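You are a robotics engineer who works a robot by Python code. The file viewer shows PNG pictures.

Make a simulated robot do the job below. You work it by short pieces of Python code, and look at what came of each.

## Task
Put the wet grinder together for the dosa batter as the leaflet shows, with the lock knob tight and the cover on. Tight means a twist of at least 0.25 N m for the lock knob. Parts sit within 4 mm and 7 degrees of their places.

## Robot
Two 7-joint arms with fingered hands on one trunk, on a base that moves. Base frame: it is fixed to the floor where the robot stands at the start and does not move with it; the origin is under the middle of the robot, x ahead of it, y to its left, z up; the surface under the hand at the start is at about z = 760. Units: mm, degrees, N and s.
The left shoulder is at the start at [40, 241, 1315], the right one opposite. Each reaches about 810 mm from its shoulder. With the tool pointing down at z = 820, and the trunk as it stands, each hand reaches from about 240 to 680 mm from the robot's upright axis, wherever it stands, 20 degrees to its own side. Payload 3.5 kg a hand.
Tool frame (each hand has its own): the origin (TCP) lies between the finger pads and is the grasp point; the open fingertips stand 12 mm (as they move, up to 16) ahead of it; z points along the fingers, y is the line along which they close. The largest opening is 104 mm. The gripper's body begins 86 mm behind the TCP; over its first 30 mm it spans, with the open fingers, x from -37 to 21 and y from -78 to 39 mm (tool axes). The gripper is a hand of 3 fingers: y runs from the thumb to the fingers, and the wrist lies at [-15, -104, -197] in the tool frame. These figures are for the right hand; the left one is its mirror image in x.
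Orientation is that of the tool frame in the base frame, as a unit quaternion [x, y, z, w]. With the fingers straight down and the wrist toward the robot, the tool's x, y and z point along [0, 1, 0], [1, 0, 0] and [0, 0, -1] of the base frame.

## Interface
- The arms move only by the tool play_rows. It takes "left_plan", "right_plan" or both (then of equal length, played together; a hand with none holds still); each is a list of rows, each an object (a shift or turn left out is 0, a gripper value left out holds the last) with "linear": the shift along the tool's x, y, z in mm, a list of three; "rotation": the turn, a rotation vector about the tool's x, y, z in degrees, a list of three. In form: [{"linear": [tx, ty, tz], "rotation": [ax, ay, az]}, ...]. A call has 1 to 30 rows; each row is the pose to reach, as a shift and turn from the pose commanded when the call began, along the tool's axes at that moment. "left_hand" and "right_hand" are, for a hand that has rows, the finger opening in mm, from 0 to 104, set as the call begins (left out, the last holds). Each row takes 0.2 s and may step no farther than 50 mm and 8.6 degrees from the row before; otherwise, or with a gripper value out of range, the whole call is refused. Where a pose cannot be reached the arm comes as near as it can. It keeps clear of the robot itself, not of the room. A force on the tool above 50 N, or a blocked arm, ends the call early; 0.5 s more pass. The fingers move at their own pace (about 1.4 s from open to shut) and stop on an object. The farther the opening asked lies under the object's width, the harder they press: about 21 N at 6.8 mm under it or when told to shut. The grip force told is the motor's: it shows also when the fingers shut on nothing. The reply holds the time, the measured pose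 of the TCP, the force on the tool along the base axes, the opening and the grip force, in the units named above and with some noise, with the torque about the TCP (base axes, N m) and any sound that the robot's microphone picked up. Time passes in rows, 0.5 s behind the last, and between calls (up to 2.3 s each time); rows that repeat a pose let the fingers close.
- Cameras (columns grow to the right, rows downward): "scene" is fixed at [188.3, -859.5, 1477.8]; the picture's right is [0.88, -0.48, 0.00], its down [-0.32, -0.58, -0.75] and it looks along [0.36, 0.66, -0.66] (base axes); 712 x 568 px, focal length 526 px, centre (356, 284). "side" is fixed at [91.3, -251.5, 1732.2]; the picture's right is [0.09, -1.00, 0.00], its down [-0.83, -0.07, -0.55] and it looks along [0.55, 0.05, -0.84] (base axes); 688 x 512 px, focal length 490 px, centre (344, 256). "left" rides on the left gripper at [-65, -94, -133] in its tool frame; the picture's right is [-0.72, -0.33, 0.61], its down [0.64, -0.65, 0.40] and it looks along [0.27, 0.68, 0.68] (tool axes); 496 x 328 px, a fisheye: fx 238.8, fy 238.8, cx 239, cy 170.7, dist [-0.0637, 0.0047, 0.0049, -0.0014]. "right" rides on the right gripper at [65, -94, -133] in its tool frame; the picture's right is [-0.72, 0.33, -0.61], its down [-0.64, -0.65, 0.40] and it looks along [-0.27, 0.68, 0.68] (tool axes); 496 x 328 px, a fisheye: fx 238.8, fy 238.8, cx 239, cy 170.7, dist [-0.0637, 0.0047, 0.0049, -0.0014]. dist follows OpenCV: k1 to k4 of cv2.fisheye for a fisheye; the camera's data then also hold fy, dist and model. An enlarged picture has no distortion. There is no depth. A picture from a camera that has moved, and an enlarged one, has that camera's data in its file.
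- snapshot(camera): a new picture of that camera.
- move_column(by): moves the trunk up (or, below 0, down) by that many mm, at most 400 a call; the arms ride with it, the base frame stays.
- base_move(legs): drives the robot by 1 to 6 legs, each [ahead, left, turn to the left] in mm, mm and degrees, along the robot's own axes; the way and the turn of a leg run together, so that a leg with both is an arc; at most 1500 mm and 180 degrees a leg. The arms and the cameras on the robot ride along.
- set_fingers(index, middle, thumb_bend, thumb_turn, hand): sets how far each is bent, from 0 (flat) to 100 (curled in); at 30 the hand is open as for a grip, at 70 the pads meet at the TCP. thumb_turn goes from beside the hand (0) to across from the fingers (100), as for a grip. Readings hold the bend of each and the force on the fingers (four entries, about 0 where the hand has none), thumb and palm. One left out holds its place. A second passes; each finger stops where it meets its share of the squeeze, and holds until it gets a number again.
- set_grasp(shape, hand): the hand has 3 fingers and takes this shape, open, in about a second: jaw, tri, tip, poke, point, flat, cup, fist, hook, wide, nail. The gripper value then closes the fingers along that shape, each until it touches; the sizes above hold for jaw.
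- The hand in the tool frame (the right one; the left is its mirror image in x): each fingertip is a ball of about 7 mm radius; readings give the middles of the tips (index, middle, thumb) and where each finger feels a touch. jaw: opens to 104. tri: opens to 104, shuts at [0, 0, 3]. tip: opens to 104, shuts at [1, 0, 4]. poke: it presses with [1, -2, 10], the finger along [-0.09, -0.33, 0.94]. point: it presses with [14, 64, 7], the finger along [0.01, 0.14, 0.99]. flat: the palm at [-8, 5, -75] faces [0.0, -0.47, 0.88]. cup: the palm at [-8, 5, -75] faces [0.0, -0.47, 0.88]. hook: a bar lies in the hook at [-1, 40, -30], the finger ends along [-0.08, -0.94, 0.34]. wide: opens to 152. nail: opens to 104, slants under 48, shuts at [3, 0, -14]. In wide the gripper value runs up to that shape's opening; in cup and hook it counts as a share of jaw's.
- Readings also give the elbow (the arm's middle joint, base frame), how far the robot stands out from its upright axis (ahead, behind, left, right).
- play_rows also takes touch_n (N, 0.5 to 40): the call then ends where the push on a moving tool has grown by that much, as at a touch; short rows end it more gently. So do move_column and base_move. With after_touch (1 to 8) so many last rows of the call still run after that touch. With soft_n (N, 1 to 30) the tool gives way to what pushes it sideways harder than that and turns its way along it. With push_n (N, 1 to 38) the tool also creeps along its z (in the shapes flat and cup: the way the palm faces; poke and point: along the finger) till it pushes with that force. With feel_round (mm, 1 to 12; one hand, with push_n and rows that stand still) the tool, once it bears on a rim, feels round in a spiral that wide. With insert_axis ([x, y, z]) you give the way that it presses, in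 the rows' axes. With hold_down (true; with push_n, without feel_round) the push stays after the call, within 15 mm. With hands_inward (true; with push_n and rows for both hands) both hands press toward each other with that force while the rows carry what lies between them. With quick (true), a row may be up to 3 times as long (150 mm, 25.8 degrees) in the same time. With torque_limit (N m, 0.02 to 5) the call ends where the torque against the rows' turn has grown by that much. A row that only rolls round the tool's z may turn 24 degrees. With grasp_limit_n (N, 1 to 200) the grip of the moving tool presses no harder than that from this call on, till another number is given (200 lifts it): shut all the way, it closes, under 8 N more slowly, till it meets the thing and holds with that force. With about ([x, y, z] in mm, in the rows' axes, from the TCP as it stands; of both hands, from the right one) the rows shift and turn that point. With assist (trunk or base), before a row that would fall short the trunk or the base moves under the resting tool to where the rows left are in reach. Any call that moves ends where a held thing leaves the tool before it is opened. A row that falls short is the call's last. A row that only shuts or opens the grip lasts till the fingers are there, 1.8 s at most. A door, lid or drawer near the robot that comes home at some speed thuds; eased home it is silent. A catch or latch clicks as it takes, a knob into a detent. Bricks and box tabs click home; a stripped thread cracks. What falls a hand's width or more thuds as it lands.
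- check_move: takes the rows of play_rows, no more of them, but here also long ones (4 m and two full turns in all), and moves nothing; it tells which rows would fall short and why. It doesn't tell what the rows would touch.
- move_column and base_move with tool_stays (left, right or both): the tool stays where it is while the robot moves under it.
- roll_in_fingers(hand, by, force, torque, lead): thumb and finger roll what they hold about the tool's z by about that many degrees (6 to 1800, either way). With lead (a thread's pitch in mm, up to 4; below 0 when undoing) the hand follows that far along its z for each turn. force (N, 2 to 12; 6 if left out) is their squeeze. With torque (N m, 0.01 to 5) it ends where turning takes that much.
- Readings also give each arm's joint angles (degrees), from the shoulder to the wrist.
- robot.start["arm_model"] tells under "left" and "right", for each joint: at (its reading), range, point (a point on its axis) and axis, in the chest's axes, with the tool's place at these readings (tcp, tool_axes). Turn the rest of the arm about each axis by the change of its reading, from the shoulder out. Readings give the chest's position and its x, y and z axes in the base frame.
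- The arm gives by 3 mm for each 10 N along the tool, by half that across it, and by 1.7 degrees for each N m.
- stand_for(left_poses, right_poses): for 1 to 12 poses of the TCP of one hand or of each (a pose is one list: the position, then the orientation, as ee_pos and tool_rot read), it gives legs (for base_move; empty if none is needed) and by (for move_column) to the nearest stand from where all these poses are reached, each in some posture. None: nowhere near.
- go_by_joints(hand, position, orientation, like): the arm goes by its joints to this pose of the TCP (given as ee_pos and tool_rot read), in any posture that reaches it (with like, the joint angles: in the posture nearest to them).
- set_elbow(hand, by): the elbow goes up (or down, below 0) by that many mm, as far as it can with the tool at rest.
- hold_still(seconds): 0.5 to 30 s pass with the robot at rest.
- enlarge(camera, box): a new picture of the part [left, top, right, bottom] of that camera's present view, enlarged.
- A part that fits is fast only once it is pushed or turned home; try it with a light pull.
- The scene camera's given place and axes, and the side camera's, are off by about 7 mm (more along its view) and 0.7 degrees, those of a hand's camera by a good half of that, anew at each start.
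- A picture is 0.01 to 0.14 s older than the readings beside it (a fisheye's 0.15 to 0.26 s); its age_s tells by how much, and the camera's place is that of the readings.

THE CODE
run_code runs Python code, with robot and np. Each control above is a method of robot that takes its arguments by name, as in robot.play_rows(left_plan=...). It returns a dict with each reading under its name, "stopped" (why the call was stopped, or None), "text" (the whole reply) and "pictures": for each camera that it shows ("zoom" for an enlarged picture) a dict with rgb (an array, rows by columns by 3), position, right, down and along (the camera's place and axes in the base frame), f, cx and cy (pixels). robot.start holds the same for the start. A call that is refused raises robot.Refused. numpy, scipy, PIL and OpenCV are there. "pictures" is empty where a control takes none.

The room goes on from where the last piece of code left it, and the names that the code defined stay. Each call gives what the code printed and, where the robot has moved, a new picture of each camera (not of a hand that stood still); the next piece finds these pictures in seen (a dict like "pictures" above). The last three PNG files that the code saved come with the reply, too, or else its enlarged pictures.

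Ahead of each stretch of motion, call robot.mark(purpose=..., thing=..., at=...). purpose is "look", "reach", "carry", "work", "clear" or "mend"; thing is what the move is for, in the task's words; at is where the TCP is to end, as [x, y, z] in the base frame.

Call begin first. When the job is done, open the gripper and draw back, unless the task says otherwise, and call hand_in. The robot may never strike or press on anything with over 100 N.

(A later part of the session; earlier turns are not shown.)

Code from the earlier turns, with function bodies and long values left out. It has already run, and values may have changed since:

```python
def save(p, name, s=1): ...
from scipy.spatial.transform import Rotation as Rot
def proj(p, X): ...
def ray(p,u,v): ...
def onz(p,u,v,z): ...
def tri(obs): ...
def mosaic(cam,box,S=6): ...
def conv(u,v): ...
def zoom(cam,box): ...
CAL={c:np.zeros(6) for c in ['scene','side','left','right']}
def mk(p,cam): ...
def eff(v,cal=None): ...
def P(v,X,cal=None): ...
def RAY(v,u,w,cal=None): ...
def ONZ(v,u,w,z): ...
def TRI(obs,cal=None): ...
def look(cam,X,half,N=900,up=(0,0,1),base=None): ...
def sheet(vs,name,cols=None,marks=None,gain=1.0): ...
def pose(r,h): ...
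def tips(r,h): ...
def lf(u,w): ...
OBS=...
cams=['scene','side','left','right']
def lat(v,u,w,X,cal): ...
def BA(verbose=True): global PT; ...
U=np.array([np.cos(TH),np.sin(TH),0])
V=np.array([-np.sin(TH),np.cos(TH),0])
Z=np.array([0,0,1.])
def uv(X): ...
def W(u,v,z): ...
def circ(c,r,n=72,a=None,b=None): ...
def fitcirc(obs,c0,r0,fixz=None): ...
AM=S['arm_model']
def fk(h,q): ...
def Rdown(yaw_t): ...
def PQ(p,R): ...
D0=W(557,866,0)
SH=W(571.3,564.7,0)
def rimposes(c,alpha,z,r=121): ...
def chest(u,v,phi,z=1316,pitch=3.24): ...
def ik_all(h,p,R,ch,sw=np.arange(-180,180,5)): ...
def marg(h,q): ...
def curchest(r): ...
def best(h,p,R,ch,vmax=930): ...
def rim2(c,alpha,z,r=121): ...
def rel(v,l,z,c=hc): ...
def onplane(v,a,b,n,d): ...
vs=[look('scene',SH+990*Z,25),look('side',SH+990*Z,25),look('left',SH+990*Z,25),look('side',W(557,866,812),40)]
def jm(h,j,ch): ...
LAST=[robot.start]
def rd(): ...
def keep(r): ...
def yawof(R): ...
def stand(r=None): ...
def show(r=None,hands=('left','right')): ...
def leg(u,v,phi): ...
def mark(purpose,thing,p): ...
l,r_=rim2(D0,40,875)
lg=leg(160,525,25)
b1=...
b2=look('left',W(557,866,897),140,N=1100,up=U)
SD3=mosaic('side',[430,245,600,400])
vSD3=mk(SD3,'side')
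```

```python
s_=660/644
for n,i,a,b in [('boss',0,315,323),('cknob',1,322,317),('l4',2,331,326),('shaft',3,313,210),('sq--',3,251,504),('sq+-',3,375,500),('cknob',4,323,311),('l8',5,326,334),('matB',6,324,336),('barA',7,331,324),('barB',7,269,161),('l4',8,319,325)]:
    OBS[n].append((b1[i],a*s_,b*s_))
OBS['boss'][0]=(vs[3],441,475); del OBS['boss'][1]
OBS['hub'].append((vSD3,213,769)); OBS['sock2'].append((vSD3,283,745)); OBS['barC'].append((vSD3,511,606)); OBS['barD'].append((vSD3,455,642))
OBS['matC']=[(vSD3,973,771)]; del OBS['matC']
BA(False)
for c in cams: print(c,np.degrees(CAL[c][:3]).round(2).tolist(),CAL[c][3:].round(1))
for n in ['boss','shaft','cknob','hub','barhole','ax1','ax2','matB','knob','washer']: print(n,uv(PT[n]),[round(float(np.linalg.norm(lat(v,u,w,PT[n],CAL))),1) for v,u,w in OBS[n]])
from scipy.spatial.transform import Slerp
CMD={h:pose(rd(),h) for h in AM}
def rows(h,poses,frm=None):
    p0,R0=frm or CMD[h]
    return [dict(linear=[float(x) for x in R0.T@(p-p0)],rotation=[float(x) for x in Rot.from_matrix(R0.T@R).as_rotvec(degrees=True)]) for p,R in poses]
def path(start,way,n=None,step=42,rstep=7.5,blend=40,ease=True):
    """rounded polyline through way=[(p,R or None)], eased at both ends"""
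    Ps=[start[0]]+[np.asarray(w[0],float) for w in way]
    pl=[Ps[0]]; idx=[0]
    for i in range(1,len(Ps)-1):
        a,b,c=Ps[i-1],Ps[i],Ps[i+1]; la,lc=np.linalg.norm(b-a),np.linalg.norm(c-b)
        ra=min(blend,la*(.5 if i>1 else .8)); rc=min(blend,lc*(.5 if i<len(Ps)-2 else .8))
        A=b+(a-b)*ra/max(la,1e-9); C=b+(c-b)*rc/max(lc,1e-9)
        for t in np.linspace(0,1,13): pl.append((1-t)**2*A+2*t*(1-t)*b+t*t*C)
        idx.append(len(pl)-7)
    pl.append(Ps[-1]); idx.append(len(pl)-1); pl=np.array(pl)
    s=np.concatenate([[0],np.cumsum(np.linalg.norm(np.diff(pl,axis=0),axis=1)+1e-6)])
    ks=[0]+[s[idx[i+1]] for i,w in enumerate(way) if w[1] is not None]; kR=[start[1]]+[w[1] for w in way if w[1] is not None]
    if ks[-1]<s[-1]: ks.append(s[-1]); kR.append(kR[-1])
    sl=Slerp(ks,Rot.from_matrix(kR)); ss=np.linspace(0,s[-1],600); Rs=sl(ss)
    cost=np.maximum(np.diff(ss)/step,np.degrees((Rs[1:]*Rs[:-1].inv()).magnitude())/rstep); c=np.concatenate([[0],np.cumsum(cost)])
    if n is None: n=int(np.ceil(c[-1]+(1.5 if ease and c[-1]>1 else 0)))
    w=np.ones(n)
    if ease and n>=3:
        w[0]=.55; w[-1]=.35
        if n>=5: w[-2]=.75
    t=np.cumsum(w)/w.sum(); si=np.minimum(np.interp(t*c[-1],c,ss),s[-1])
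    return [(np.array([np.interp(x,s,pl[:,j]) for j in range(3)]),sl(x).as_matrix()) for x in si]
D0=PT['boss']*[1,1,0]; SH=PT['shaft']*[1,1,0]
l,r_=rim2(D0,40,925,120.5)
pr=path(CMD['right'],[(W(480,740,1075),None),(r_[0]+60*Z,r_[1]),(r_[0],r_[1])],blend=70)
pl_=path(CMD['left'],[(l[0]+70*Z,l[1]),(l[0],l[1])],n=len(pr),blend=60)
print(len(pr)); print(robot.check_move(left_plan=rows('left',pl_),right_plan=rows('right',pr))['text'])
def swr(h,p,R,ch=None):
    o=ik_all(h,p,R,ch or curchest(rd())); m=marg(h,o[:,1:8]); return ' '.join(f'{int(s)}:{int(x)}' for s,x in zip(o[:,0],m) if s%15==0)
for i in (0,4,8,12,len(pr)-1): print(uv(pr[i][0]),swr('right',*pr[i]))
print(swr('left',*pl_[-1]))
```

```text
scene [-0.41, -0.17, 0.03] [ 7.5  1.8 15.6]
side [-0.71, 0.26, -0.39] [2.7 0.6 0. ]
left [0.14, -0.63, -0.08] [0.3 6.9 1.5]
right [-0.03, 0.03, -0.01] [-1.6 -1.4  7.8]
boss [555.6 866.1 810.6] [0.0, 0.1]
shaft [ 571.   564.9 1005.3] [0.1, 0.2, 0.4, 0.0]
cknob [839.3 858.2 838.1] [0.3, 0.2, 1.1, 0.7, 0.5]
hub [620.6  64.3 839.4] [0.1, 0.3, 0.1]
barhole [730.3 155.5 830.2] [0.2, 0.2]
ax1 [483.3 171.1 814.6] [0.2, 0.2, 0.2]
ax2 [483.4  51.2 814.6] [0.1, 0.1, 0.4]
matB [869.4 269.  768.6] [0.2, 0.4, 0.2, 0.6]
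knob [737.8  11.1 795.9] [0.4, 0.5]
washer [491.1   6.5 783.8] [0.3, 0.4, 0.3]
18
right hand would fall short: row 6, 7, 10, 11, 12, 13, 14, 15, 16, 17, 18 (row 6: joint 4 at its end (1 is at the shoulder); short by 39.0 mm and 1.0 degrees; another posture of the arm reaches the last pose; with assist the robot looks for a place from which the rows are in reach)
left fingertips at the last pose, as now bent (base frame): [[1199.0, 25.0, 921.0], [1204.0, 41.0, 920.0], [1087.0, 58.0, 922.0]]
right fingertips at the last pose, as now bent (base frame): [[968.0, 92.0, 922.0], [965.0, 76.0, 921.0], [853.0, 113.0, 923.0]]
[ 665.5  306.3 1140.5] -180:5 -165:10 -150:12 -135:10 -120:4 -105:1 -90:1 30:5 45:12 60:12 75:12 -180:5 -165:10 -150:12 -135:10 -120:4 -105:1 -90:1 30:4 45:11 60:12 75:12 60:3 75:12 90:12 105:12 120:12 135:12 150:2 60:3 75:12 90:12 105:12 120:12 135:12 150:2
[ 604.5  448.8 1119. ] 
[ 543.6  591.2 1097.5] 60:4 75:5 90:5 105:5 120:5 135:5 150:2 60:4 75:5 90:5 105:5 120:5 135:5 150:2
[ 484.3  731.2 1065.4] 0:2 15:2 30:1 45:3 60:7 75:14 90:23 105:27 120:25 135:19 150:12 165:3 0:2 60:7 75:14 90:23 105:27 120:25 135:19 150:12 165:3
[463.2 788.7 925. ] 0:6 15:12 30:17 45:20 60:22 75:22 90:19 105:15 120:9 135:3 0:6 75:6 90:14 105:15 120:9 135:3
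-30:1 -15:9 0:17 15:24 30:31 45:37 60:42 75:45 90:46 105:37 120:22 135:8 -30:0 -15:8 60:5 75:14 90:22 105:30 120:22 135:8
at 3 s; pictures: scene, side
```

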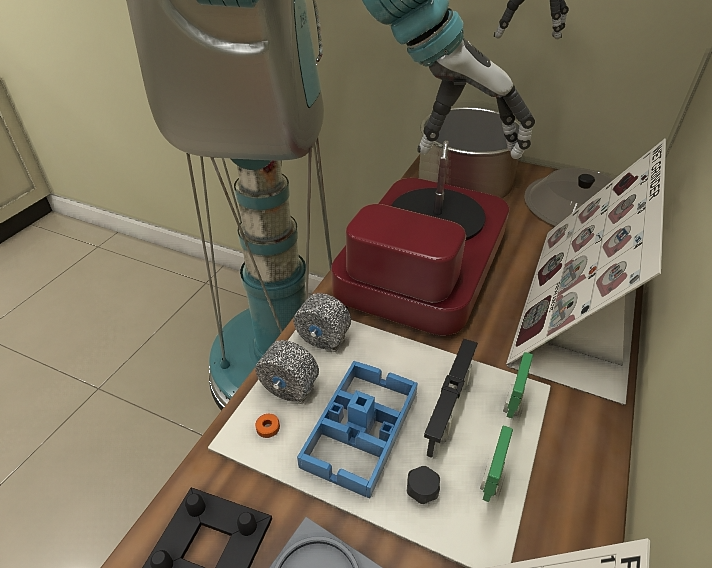

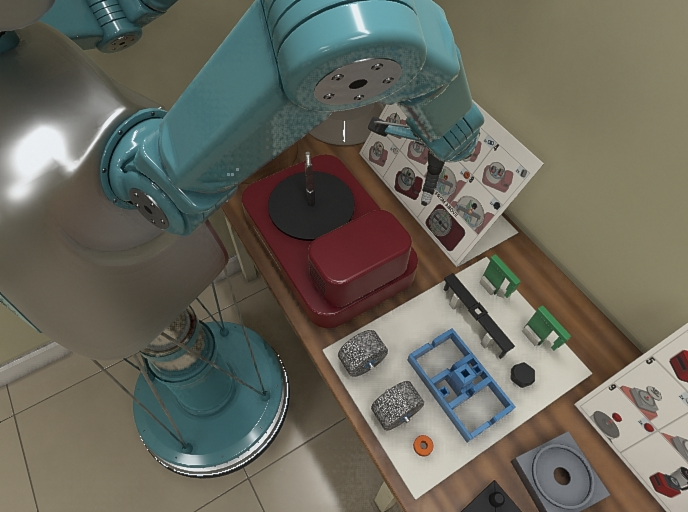

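```python
def chk(**kw):
    t=robot.check_move(**{h+'_plan':rows(h,p) for h,p in kw.items()})['text']
    print(' | '.join(x for x in t.split('\n') if 'fingertips at' not in x))
for mid in [(660,520,1085),(640,600,1070),(700,560,1100)]:
    pr=path(CMD['right'],[(W(*mid),Rdown(25)),(W(490,770,1040),None),(r_[0]+50*Z,r_[1]),(r_[0],r_[1])],blend=90)
    pl_=path(CMD['left'],[(l[0]+70*Z,l[1]),(l[0],l[1])],n=len(pr),blend=60)
    print(len(pr),end=' '); chk(left=pl_,right=pr)
o=ik_all('right',W(475,760,1075),Rdown(40),curchest(rd())); print(o[o[:,0]%15==0])
o=ik_all('right',r_[0]-43*Z,Rdown(40),curchest(rd())); print(o[o[:,0]%15==0])
```

```text
18 right hand would fall short: row 10, 11, 12, 13, 14, 15, 16, 17, 18 (row 10: joint 1, 2 at its end (1 is at the shoulder); short by 37.0 mm and 2.0 degrees; another posture of the arm reaches the last pose; with assist the robot looks for a place from which the rows are in reach)
18 right hand would fall short: row 9, 10, 11, 12, 13, 14, 15, 16, 17, 18 (row 9: joint 1, 2 at its end (1 is at the shoulder); short by 11.0 mm and 0.0 degrees; another posture of the arm reaches the last pose; with assist the robot looks for a place from which the rows are in reach)
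18 right hand would fall short: row 9, 10, 11, 12, 13, 14, 15, 16, 17, 18 (row 9: joint 1, 2 at its end (1 is at the shoulder); short by 5.0 mm and 0.0 degrees; another posture of the arm reaches the last pose; with assist the robot looks for a place from which the rows are in reach)
[[  15.    32.5  -15.7  -49.3  111.2  -10.  -111.5   31.9  622.9  -29.  1075.8]
 [  30.    42.2   -8.5  -56.4  111.2    3.  -112.3   45.7  643.7  -79.4 1095.6]
 [  45.    52.6   -2.6  -64.5  111.2   15.8 -110.2   59.2  663.5 -122.8 1128.8]
 [  60.    63.7    1.7  -73.5  111.2   27.5 -105.5   71.7  681.  -156.1 1173. ]
 [  75.    75.4    4.1  -83.3  111.2   37.7  -98.6   82.7  694.9 -177.  1225.3]
 [  90.    87.4    4.4  -93.3  111.2   46.2  -90.    92.2  704.4 -184.2 1282.1]
 [ 105.    99.2    2.7 -103.2  111.2   53.4  -80.2  100.5  708.8 -177.2 1339.6]
 [ 120.   110.5   -0.9 -112.5  111.2   59.3  -69.6  107.8  707.7 -156.3 1393.7]
 [ 135.   121.2   -6.3 -120.9  111.2   64.2  -58.3  114.5  701.4 -123.1 1440.9]
 [ 150.   131.1  -13.1 -128.4  111.2   68.1  -46.6  121.1  690.1  -79.8 1478. ]
 [ 165.   140.4  -21.  -134.8  111.2   70.7  -34.6  128.   674.7  -29.4 1502.3]
 [  60.    63.7    1.7  -73.5  111.2 -152.5  105.5 -108.3  681.  -156.1 1173. ]
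 [  75.    75.4    4.1  -83.3  111.2 -142.3   98.6  -97.3  694.9 -177.  1225.3]
 [  90.    87.4    4.4  -93.3  111.2 -133.8   90.   -87.8  704.4 -184.2 1282.1]
 [ 105.    99.2    2.7 -103.2  111.2 -126.6   80.2  -79.5  708.8 -177.2 1339.6]
 [ 120.   110.5   -0.9 -112.5  111.2 -120.7   69.6  -72.2  707.7 -156.3 1393.7]
 [ 135.   121.2   -6.3 -120.9  111.2 -115.8   58.3  -65.5  701.4 -123.1 1440.9]
 [ 150.   131.1  -13.1 -128.4  111.2 -111.9   46.6  -58.9  690.1  -79.8 1478. ]
 [ 165.   140.4  -21.  -134.8  111.2 -109.3   34.6  -52.   674.7  -29.4 1502.3]]
[[ -15.     6.1  -22.4  -39.2   86.5  -30.4  -68.8   24.3  531.9   53.8 1044.4]
 [   0.    13.3  -15.3  -48.1   86.5  -23.1  -73.6   34.4  545.6   10.2 1037.2]
 [  15.    21.4   -9.3  -57.7   86.5  -15.1  -77.1   44.7  565.3  -31.6 1040.4]
 [  30.    30.2   -4.8  -67.9   86.5   -6.7  -79.1   55.4  589.5  -68.7 1053.8]
 [  45.    39.7   -2.   -78.7   86.5    1.9  -79.6   66.2  616.6  -98.6 1076.4]
 [  60.    49.5   -1.   -89.7   86.5   10.4  -78.4   77.   644.8 -119.3 1106.8]
 [  75.    59.3   -1.9 -100.8   86.5   18.6  -75.8   87.6  672.1 -129.3 1142.8]
 [  90.    68.8   -4.6 -111.6   86.5   26.3  -71.7   97.8  696.7 -128.  1181.9]
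 [ 105.    77.7   -9.1 -121.8   86.5   33.4  -66.4  107.7  716.9 -115.4 1221.6]
 [ 120.    85.8  -15.  -131.4   86.5   39.7  -60.   117.2  731.3  -92.5 1259.1]
 [ 135.    93.1  -22.1 -140.4   86.5   45.   -52.8  126.6  739.   -60.7 1291.9]
 [ -15.     6.1  -22.4  -39.2   86.5  149.6   68.8 -155.7  531.9   53.8 1044.4]
 [   0.    13.3  -15.3  -48.1   86.5  156.9   73.6 -145.6  545.6   10.2 1037.2]
 [  75.    59.3   -1.9 -100.8   86.5 -161.4   75.8  -92.4  672.1 -129.3 1142.8]
 [  90.    68.8   -4.6 -111.6   86.5 -153.7   71.7  -82.2  696.7 -128.  1181.9]
 [ 105.    77.7   -9.1 -121.8   86.5 -146.6   66.4  -72.3  716.9 -115.4 1221.6]
 [ 120.    85.8  -15.  -131.4   86.5 -140.3   60.   -62.8  731.3  -92.5 1259.1]
 [ 135.    93.1  -22.1 -140.4   86.5 -135.    52.8  -53.4  739.   -60.7 1291.9]]
at 3 s; pictures: scene, side
```

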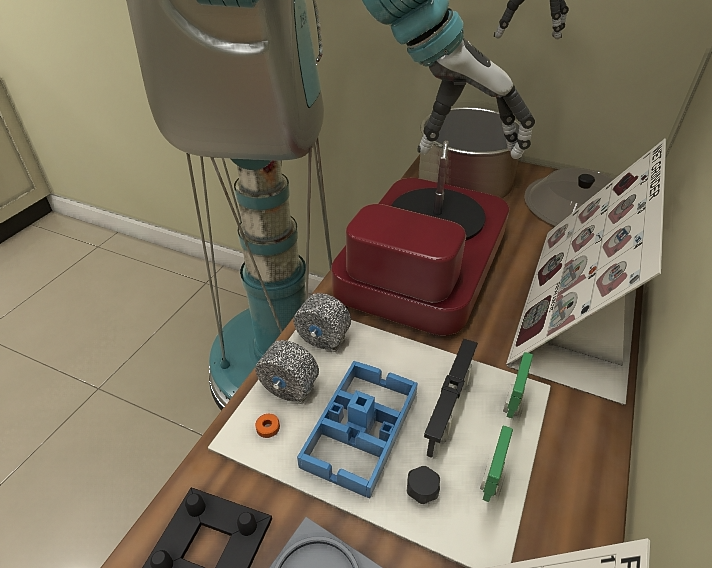

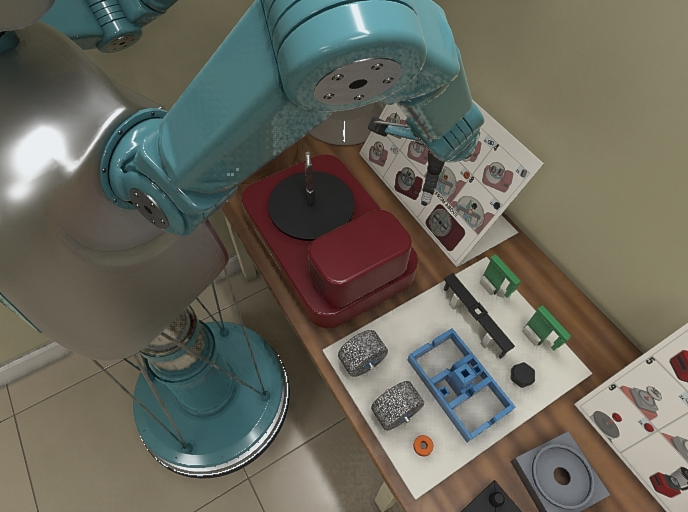

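```python
def simj(h,q0,q1,ch=None):
    cp,cR=ch or curchest(rd())
    for t in np.linspace(0,1,9):
        p,R,pt,_=fk(h,np.array(q0)*(1-t)+np.array(q1)*t); print(uv(cR@p+cp),'tilt',int(np.degrees(np.arccos(-(cR@R)[2,2]))),'elb',uv(cR@pt[3]+cp).round())
for tg in [(490,700,1090)]:
  o=ik_all('right',W(*tg),Rdown(38),curchest(rd()))
  for sw in (75,95):
    q=o[(o[:,0]==sw)&(np.abs(o[:,5])<120)&(o[:,2]<90)][0,1:8]; print(tg,q); simj('right',rd()['right_joint angles'],q)
```

```text
(490, 700, 1090) [  75.5   14.1  -80.6  123.9   40.1 -103.    84.7]
[ 675.1  287.4 1143.5] tilt 0 elb [ 411.  172. 1551.]
[ 673.1  266.9 1105.1] tilt 6 elb [ 405.  102. 1490.]
[ 664.1  285.6 1056. ] tilt 12 elb [ 412.   61. 1412.]
[ 651.2  340.5 1013.6] tilt 19 elb [ 436.   55. 1330.]
[632.9 419.7 990.5] tilt 23 elb [ 472.   82. 1259.]
[607.2 507.  991.1] tilt 24 elb [ 514.  140. 1209.]
[ 573.5  588.  1012.2] tilt 20 elb [ 552.  219. 1188.]
[ 533.6  653.5 1047.4] tilt 12 elb [ 576.  310. 1196.]
[ 490.   700.1 1090. ] tilt 0 elb [ 577.  402. 1228.]
(490, 700, 1090) [ 93.   14.7 -95.6 123.9  50.  -90.   97.6]
[ 675.1  287.4 1143.5] tilt 0 elb [ 411.  172. 1551.]
[ 673.7  268.3 1111.2] tilt 9 elb [ 398.   98. 1490.]
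[ 665.4  294.8 1065.9] tilt 19 elb [ 405.   57. 1411.]
[ 652.5  361.9 1029.1] tilt 27 elb [ 432.   53. 1330.]
[ 631.1  452.  1013.8] tilt 33 elb [ 477.   85. 1266.]
[ 598.7  543.1 1020.6] tilt 34 elb [ 528.  146. 1230.]
[ 558.2  618.1 1040.7] tilt 28 elb [ 572.  227. 1229.]
[ 518.9  669.6 1064.8] tilt 17 elb [ 595.  317. 1259.]
[ 490.   700.1 1090. ] tilt 0 elb [ 589.  405. 1311.]
at 3 s; pictures: none, as the robot has not moved
```

```python
def quat(R): return [float(x) for x in Rot.from_matrix(R).as_quat()]
tg=W(565,590,1135); Rt=Rdown(32)
o=ik_all('right',tg,Rt,curchest(rd())); q=o[(o[:,0]==100)&(np.abs(o[:,5])<120)&(o[:,2]<90)][0,1:8]; print(q); simj('right',rd()['right_joint angles'],q)
mark('reach','drum',rim2(D0,40,882,120.5)[1][0])
show(keep(robot.go_by_joints(hand='right',position=[float(x) for x in tg],orientation=quat(Rt),like=[float(x) for x in q])))
CMD['right']=(tg,Rt); CMD['left']=pose(rd(),'left')
pr=path(CMD['right'],[(W(490,750,1060),None),(r_[0]+50*Z,r_[1]),(r_[0],r_[1])],blend=70)
pl_=path(CMD['left'],[(l[0]+90*Z,l[1]),(l[0],l[1])],n=len(pr),blend=60)
print(len(pr)); chk(left=pl_,right=pr)
```

```text
[105.9  41.  -99.  135.7  58.9 -82.   91.4]
[ 675.1  287.4 1143.5] tilt 0 elb [ 411.  172. 1551.]
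[ 671.5  266.9 1127.4] tilt 8 elb [ 387.  105. 1503.]
[ 663.3  284.7 1098.9] tilt 17 elb [ 383.   61. 1439.]
[ 653.5  336.  1075.1] tilt 25 elb [ 401.   45. 1372.]
[ 639.3  406.3 1066.5] tilt 30 elb [ 438.   56. 1317.]
[ 618.5  477.9 1073.7] tilt 31 elb [ 487.   90. 1285.]
[ 593.6  536.  1090.5] tilt 26 elb [ 537.  141. 1283.]
[ 572.7  573.3 1110.8] tilt 15 elb [ 575.  202. 1312.]
[ 565.   590.1 1135. ] tilt 0 elb [ 590.  265. 1364.]
t 7.1 stopped: None | stand [160.  525.8  24.9] chest z 1320.6 pitch 3.1 chest uv [178.  533.2]
  left [ 649.8  811.8 1143.9] yaw 24.9 zaxis [-0.1  0. ] F [ 0.1 -0.2  0.1] T [0.01, 0.0, 0.02] w 103.7 g 0.1 q [64, 7, -44, 89, 22, -102, 44] elb [ 337.  891. 1194.]
  right [ 565.2  590.7 1134.5] yaw 31.8 zaxis [0.  0.1] F [ 0.2 -0.6 -0.4] T [-0.0, 0.01, -0.01] w 103.9 g 0.0 q [103, 41, -98, 136, 57, -83, 91] elb [ 589.  267. 1357.]
10
every row is in reach
at 7 s; pictures: scene, right, side
```

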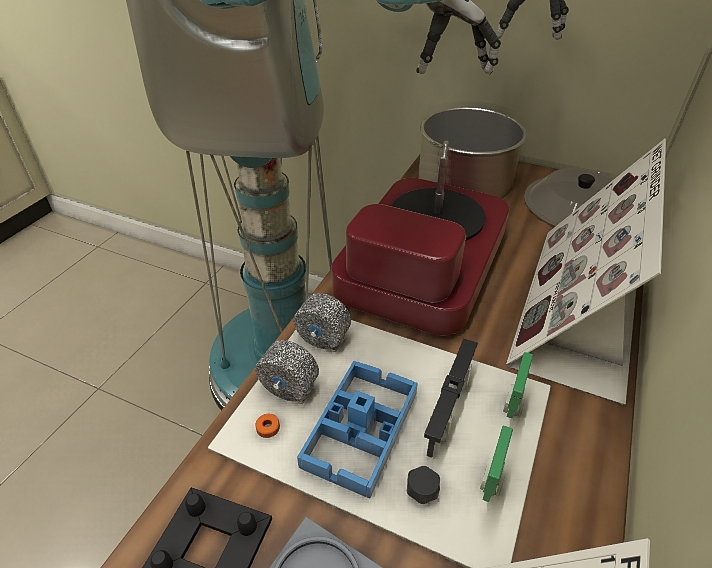

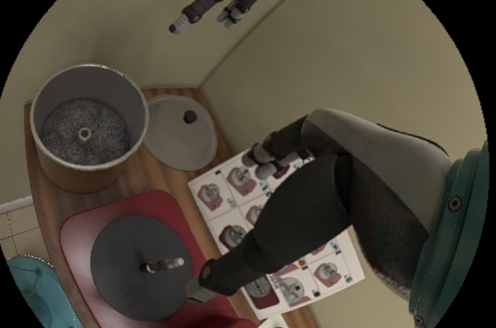

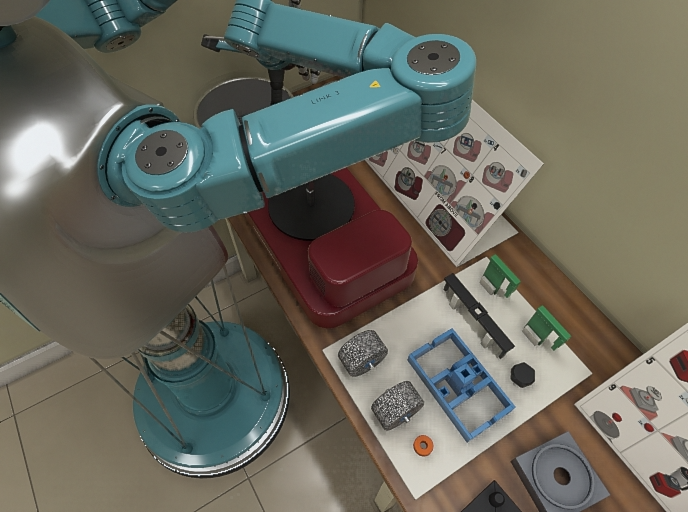

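```python
b3=[look('right',PT['shaft']-[0,0,12],25,N=600,up=V),look('right',PT['boss'],40,N=600),look('right',PT['l4'],40,N=600)]
sheet(b3,'a.png',3,gain=1.3,marks=[PT[n] for n in ['boss','l4','shaft','sq--','sq+-','sq-+']])
def play(left=None,right=None,quiet=False,**kw):
    args={}
    if left is not None: args['left_plan']=rows('left',left)
    if right is not None: args['right_plan']=rows('right',right)
    r=keep(robot.play_rows(**args,**kw))
    for h,p in (('left',left),('right',right)):
        if p is not None:
            if r['stopped'] or any(k in kw for k in('push_n','soft_n')): CMD[h]=pose(r,h)
            else: CMD[h]=p[-1]
    if not quiet: show(r,[h for h,p in (('left',left),('right',right)) if p is not None])
    return r
play(left=pl_,right=pr,left_hand=45,right_hand=45)
print(rd()['stands out'],rd()['left_fingertips'],rd()['right_fingertips'])
c1=[look('scene',D0+930*Z,200),look('right',D0+900*Z,170)]
sheet(c1,'b.png')
```

```text
t 10.3 stopped: None | stand [160.  525.8  24.9] chest z 1320.4 pitch 3.1 chest uv [178.2 536.1]
  left [648.3 944.  925. ] yaw 40.1 zaxis [-0.1  0.1] F [ 1.  -0.2  0. ] T [-0.02, -0.02, 0.0] w 45.4 g 0.1 q [51, 16, -51, 66, 14, -69, 55] elb [ 281.  914. 1137.]
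  right [462.7 788.4 925. ] yaw 39.9 zaxis [ 0.  -0.1] F [0.8 0.6 0.3] T [-0.0, 0.03, 0.0] w 45.2 g 0.0 q [67, -2, -103, 92, 26, -79, 91] elb [ 522.  471. 1181.]
  >> left joints allow a turn about the tool's z of: [70.0, -50.0] | right joints allow a turn about the tool's z of: [50.0, -60.0]
[680.0, 240.0, 381.0, 295.0] [[-6.4, 29.9, 3.6], [10.5, 29.7, 4.2], [0.7, -30.2, 3.2]] [[6.5, 28.9, 4.3], [-11.2, 30.5, 4.1], [-0.7, -30.5, 2.5]]
at 10 s; pictures: scene, right, left, side, a.png, b.png
```

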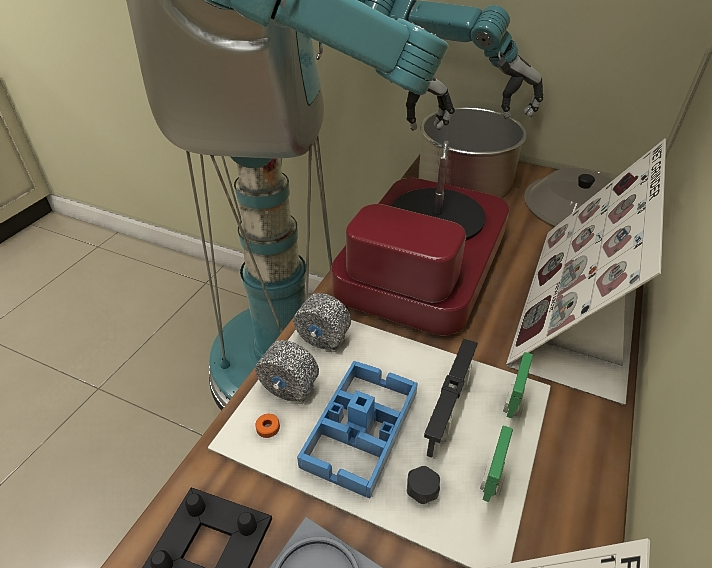

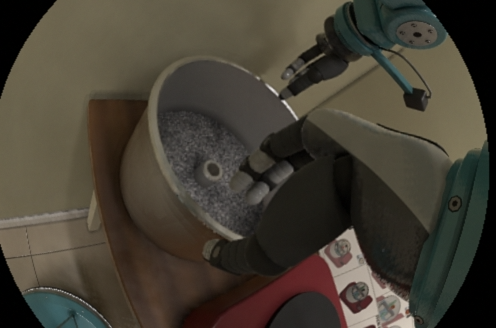

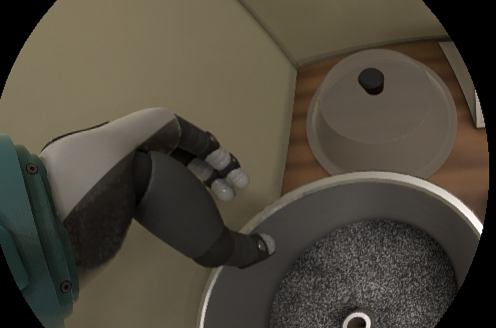

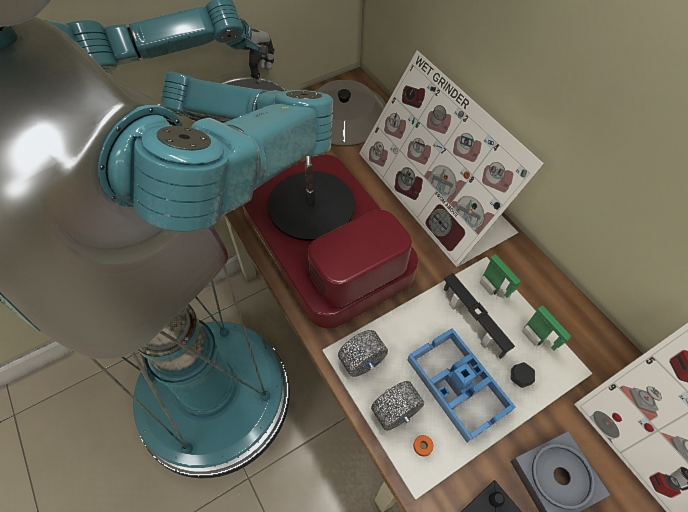

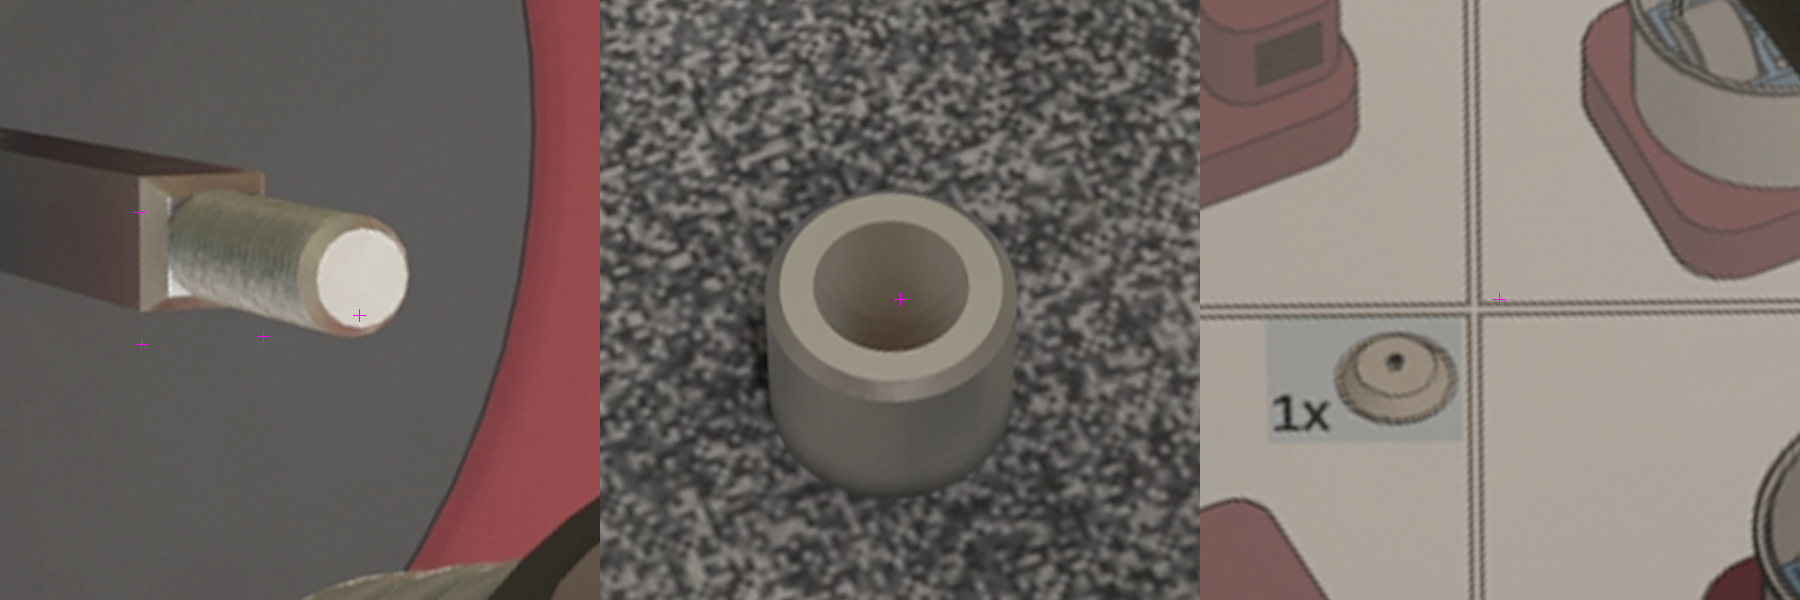

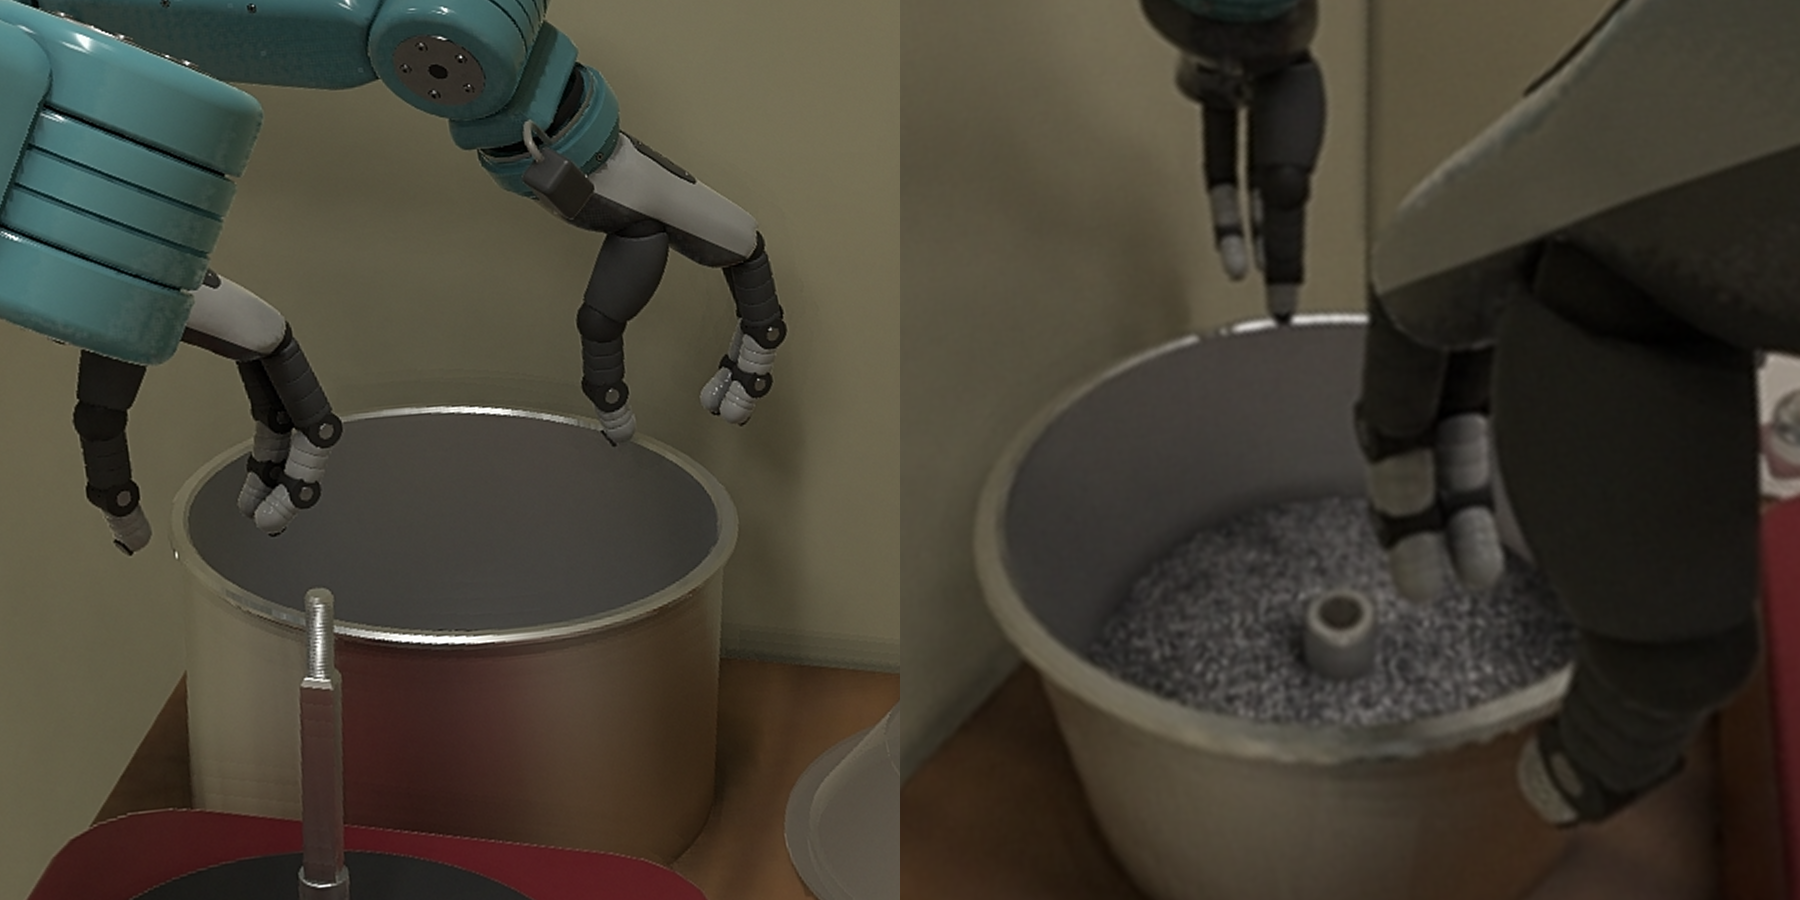

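```python
OBS['shaft'].append((b3[0],362,276)); OBS['sq--'].append((b3[0],141,311)); OBS['sq-+'].append((b3[0],139,177)); OBS['boss'].append((b3[1],291,286)); OBS['l4'].append((b3[2],275,310))
for i in range(3):
    r=robot.snapshot(camera='right'); print(r['pictures']['right']['position'],r['pictures']['right']['along'].tolist(),r.get('clock'),r.get('right_ee_pos'))
b4=[look('right',PT['boss'],40,N=600),look('left',PT['cknob'],40,N=600),look('right',PT['l4'],40,N=600),look('right',PT['l7'],40,N=600),look('left',PT['boss'],40,N=600,up=U)]
BA(False)
for c in cams: print(c,np.degrees(CAL[c][:3]).round(2).tolist(),CAL[c][3:].round(1))
for n in ['boss','shaft','cknob','hub','l4','matB']: print(n,uv(PT[n]),[round(float(np.linalg.norm(lat(v,u,w,PT[n],CAL))),1) for v,u,w in OBS[n]])
sheet(b4,'a.png',3,gain=1.3,marks=[PT[n] for n in ['boss','l4','l7','cknob']])
```

```text
[ 832.   186.4 1057.4] [0.6034, -0.419, -0.6785] None None
[ 832.   186.4 1057.4] [0.6034, -0.419, -0.6785] None None
[ 832.   186.4 1057.4] [0.6034, -0.419, -0.6785] None None
scene [-0.45, -0.18, 0.11] [ 7.4  1.8 14.5]
side [-0.77, 0.19, -0.36] [ 3.4  0.1 -1.6]
left [0.15, -0.61, 0.02] [-1.   7.8  3. ]
right [-0.08, -0.03, 0.03] [-1.5 -1.2  7.5]
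boss [555.3 869.5 807.9] [0.2, 0.2, 0.5]
shaft [ 570.9  566.9 1003.5] [0.0, 0.5, 0.3, 0.3, 0.8]
cknob [840.3 861.  835.3] [0.2, 0.3, 1.0, 0.7, 0.8]
hub [620.3  64.  838.2] [0.1, 0.3, 0.1]
l4 [839.7 596.5 846. ] [0.3, 0.4, 0.7, 1.0, 0.5, 1.2]
matB [869.8 269.1 766.6] [0.2, 0.4, 0.2, 0.8]
at 10 s; pictures: a.png
```

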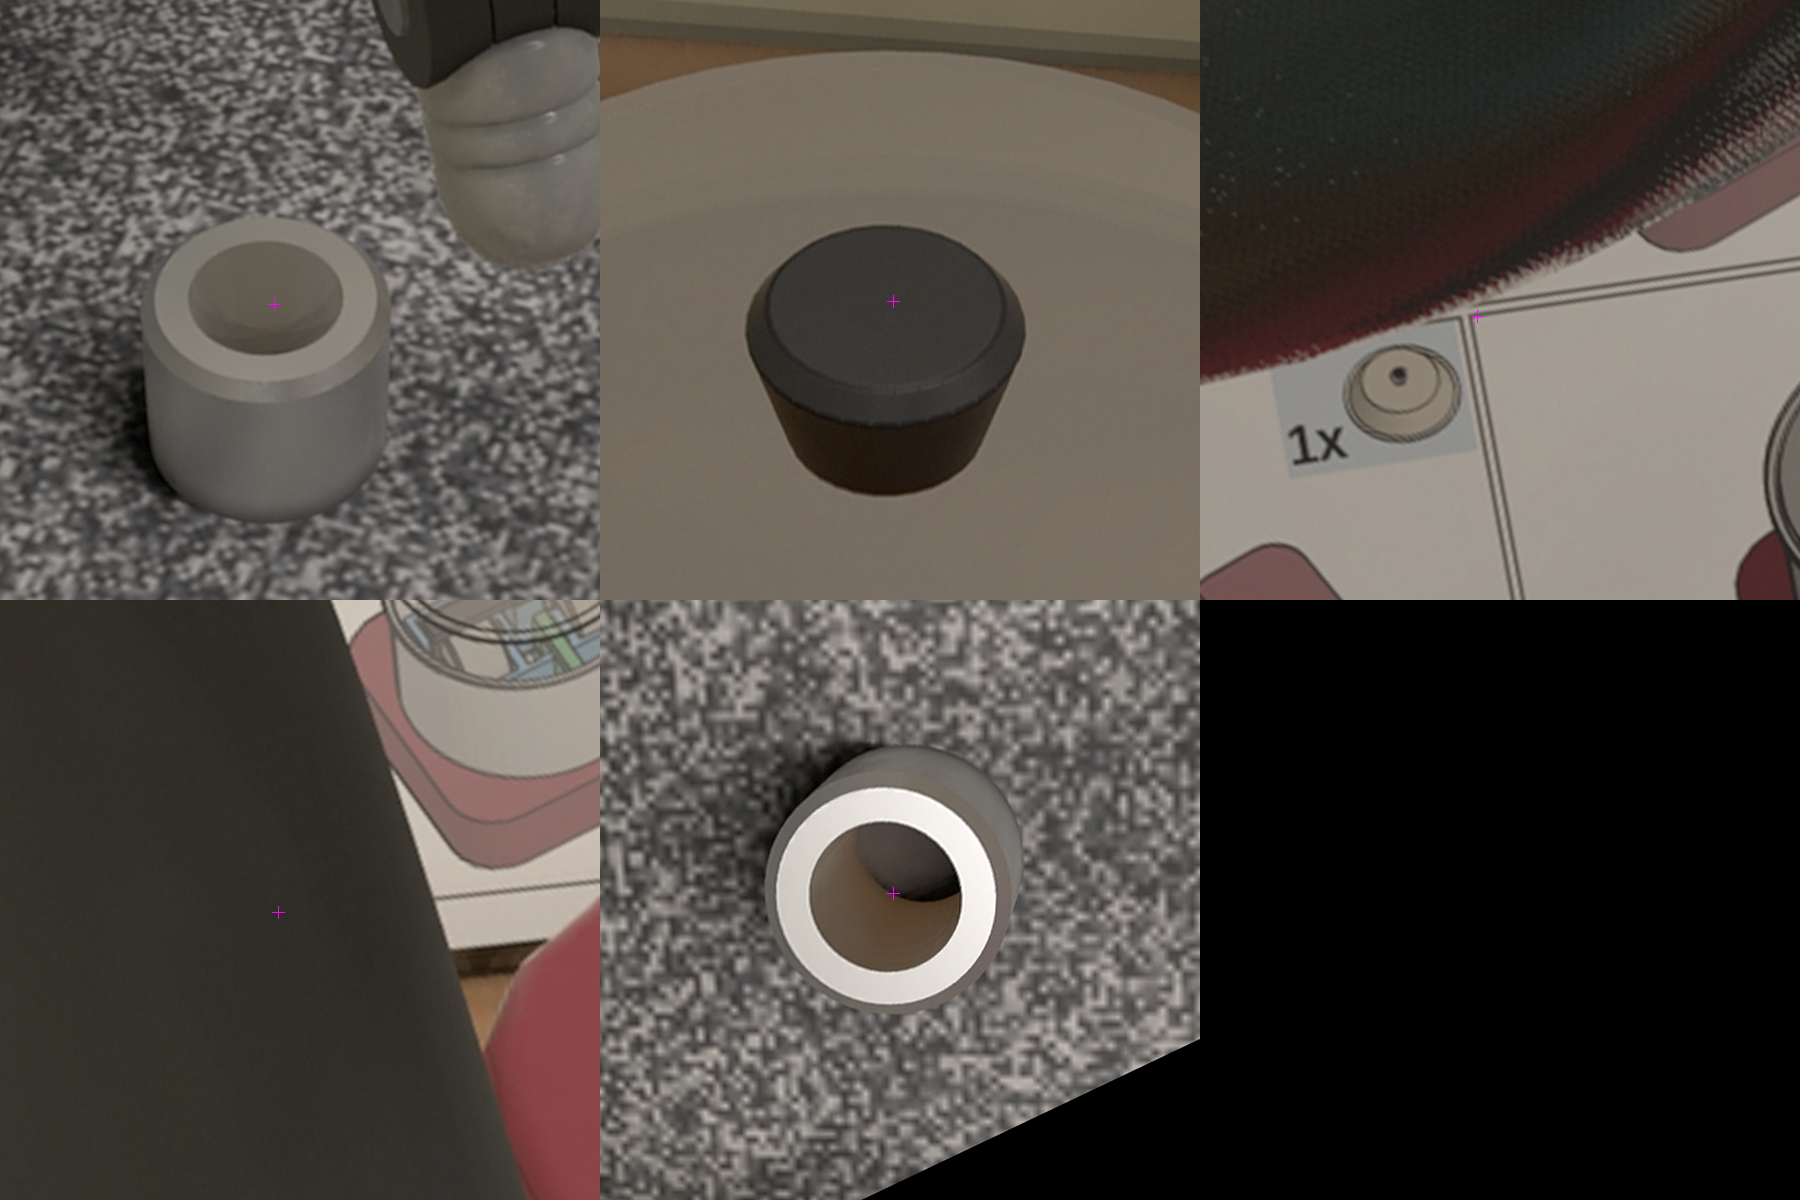

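```python
OBS['boss']+=[(b4[0],266,297),(b4[4],286,296)]; OBS['cknob'].append((b4[1],286,307)); OBS['l4'].append((b4[2],271,311))
BA(False)
def rep(ns):
    for c in cams: print(c,np.degrees(CAL[c][:3]).round(2).tolist(),CAL[c][3:].round(1))
    for n in ns: print(n,uv(PT[n]),[round(float(np.linalg.norm(lat(v,u,w,PT[n],CAL))),1) for v,u,w in OBS[n]])
rep(['boss','shaft','cknob','hub','l4','matB'])
D0=PT['boss']*[1,1,0]; SH=PT['shaft']*[1,1,0]
print(fitcirc([(c1[0],188,512),(c1[0],721,524),(c1[0],455,413),(c1[0],455,626)],[*D0[:2],895],118) if False else '')
zr=PT['boss'][2]+87
gl,gr=rim2(D0,40,zr-16,120.3)
pl_=path(CMD['left'],[gl],n=4); pr=path(CMD['right'],[gr],n=4)
play(left=pl_,right=pr)
play(left=[gl],right=[gr],left_hand=0,right_hand=0)
r=rd(); print({k:r[k] for k in r if 'finger' in k})
c1=[look('scene',D0+900*Z,170),look('right',gr[0],60),look('left',gl[0],60),look('right',gl[0],60)]
sheet(c1,'b.png',2,gain=1.3,marks=[circ(D0+zr*Z,119),circ(D0+zr*Z,127)])
```

```text
scene [-0.42, -0.18, 0.14] [ 7.2  2.2 14.8]
side [-0.74, 0.12, -0.32] [ 4.2  0.6 -1.5]
left [0.09, -0.7, 0.08] [-0.7  7.3  2.6]
right [-0.03, -0.08, 0.11] [-1.6 -0.6  7.9]
boss [555.  870.2 807.9] [0.3, 0.4, 0.1, 0.7, 0.3]
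shaft [ 570.8  567.2 1003.4] [0.1, 0.5, 0.5, 0.3, 0.6]
cknob [840.3 861.9 834.8] [0.2, 0.3, 0.9, 0.9, 1.2, 0.4]
hub [620.   64.1 837.9] [0.1, 0.3, 0.1]
l4 [839.7 597.  845.4] [0.2, 0.5, 0.7, 1.1, 0.6, 1.2, 0.3]
matB [869.5 269.5 766. ] [0.2, 0.4, 0.1, 0.7]

t 11.6 stopped: None | stand [160.  525.8  24.9] chest z 1321.4 pitch 3.1 chest uv [177.9 533.9]
  left [647.4 948.2 878.3] yaw 39.9 zaxis [-0.1  0.1] F [ 0.5 -0.4 -0.2] T [-0.01, 0.05, -0.01] w 45.4 g 0.1 q [50, 13, -52, 56, 12, -60, 56] elb [ 285.  901. 1127.]
  right [463.3 792.6 880.5] yaw 39.9 zaxis [ 0.  -0.1] F [-1.   0.1 -0.9] T [-0.0, -0.02, 0.01] w 45.2 g 0.1 q [54, -2, -96, 84, 15, -76, 83] elb [ 491.  457. 1131.]
  >> left joints allow a turn about the tool's z of: [60.0, -40.0] | right joints allow a turn about the tool's z of: [40.0, -60.0]
t 14.4 stopped: None | stand [160.  525.8  24.9] chest z 1320.8 pitch 3.1 chest uv [178.5 535.6]
  left [647.8 950.1 877.9] yaw 40.1 zaxis [-0.1  0.1] F [ 1.2  0.9 -0.7] T [0.03, 0.03, -0.01] w 0.1 g 21.0 q [50, 13, -52, 56, 12, -60, 56] elb [ 285.  901. 1127.]
  right [464.6 793.9 879.4] yaw 39.8 zaxis [ 0.  -0.1] F [ 2.6 -1.6  0.3] T [0.0, -0.05, -0.06] w 0.0 g 21.0 q [54, -2, -96, 84, 15, -76, 83] elb [ 491.  457. 1131.]
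  >> left joints allow a turn about the tool's z of: [60.0, -40.0] | right joints allow a turn about the tool's z of: [40.0, -60.0]
{'left_finger forces': [12.8, 4.9, 0.1, 0.0, 15.9, 0.0], 'left_fingertips': [[-8.0, 4.6, 4.1], [10.9, 5.4, 3.5], [-1.2, -6.5, 1.9]], 'right_finger forces': [13.0, 4.3, 0.1, 0.1, 16.6, 0.1], 'right_fingertips': [[8.1, 6.4, 4.1], [-10.7, 6.6, 2.6], [0.7, -5.3, 2.0]]}
at 14 s; pictures: scene, right, left, side, b.png
```

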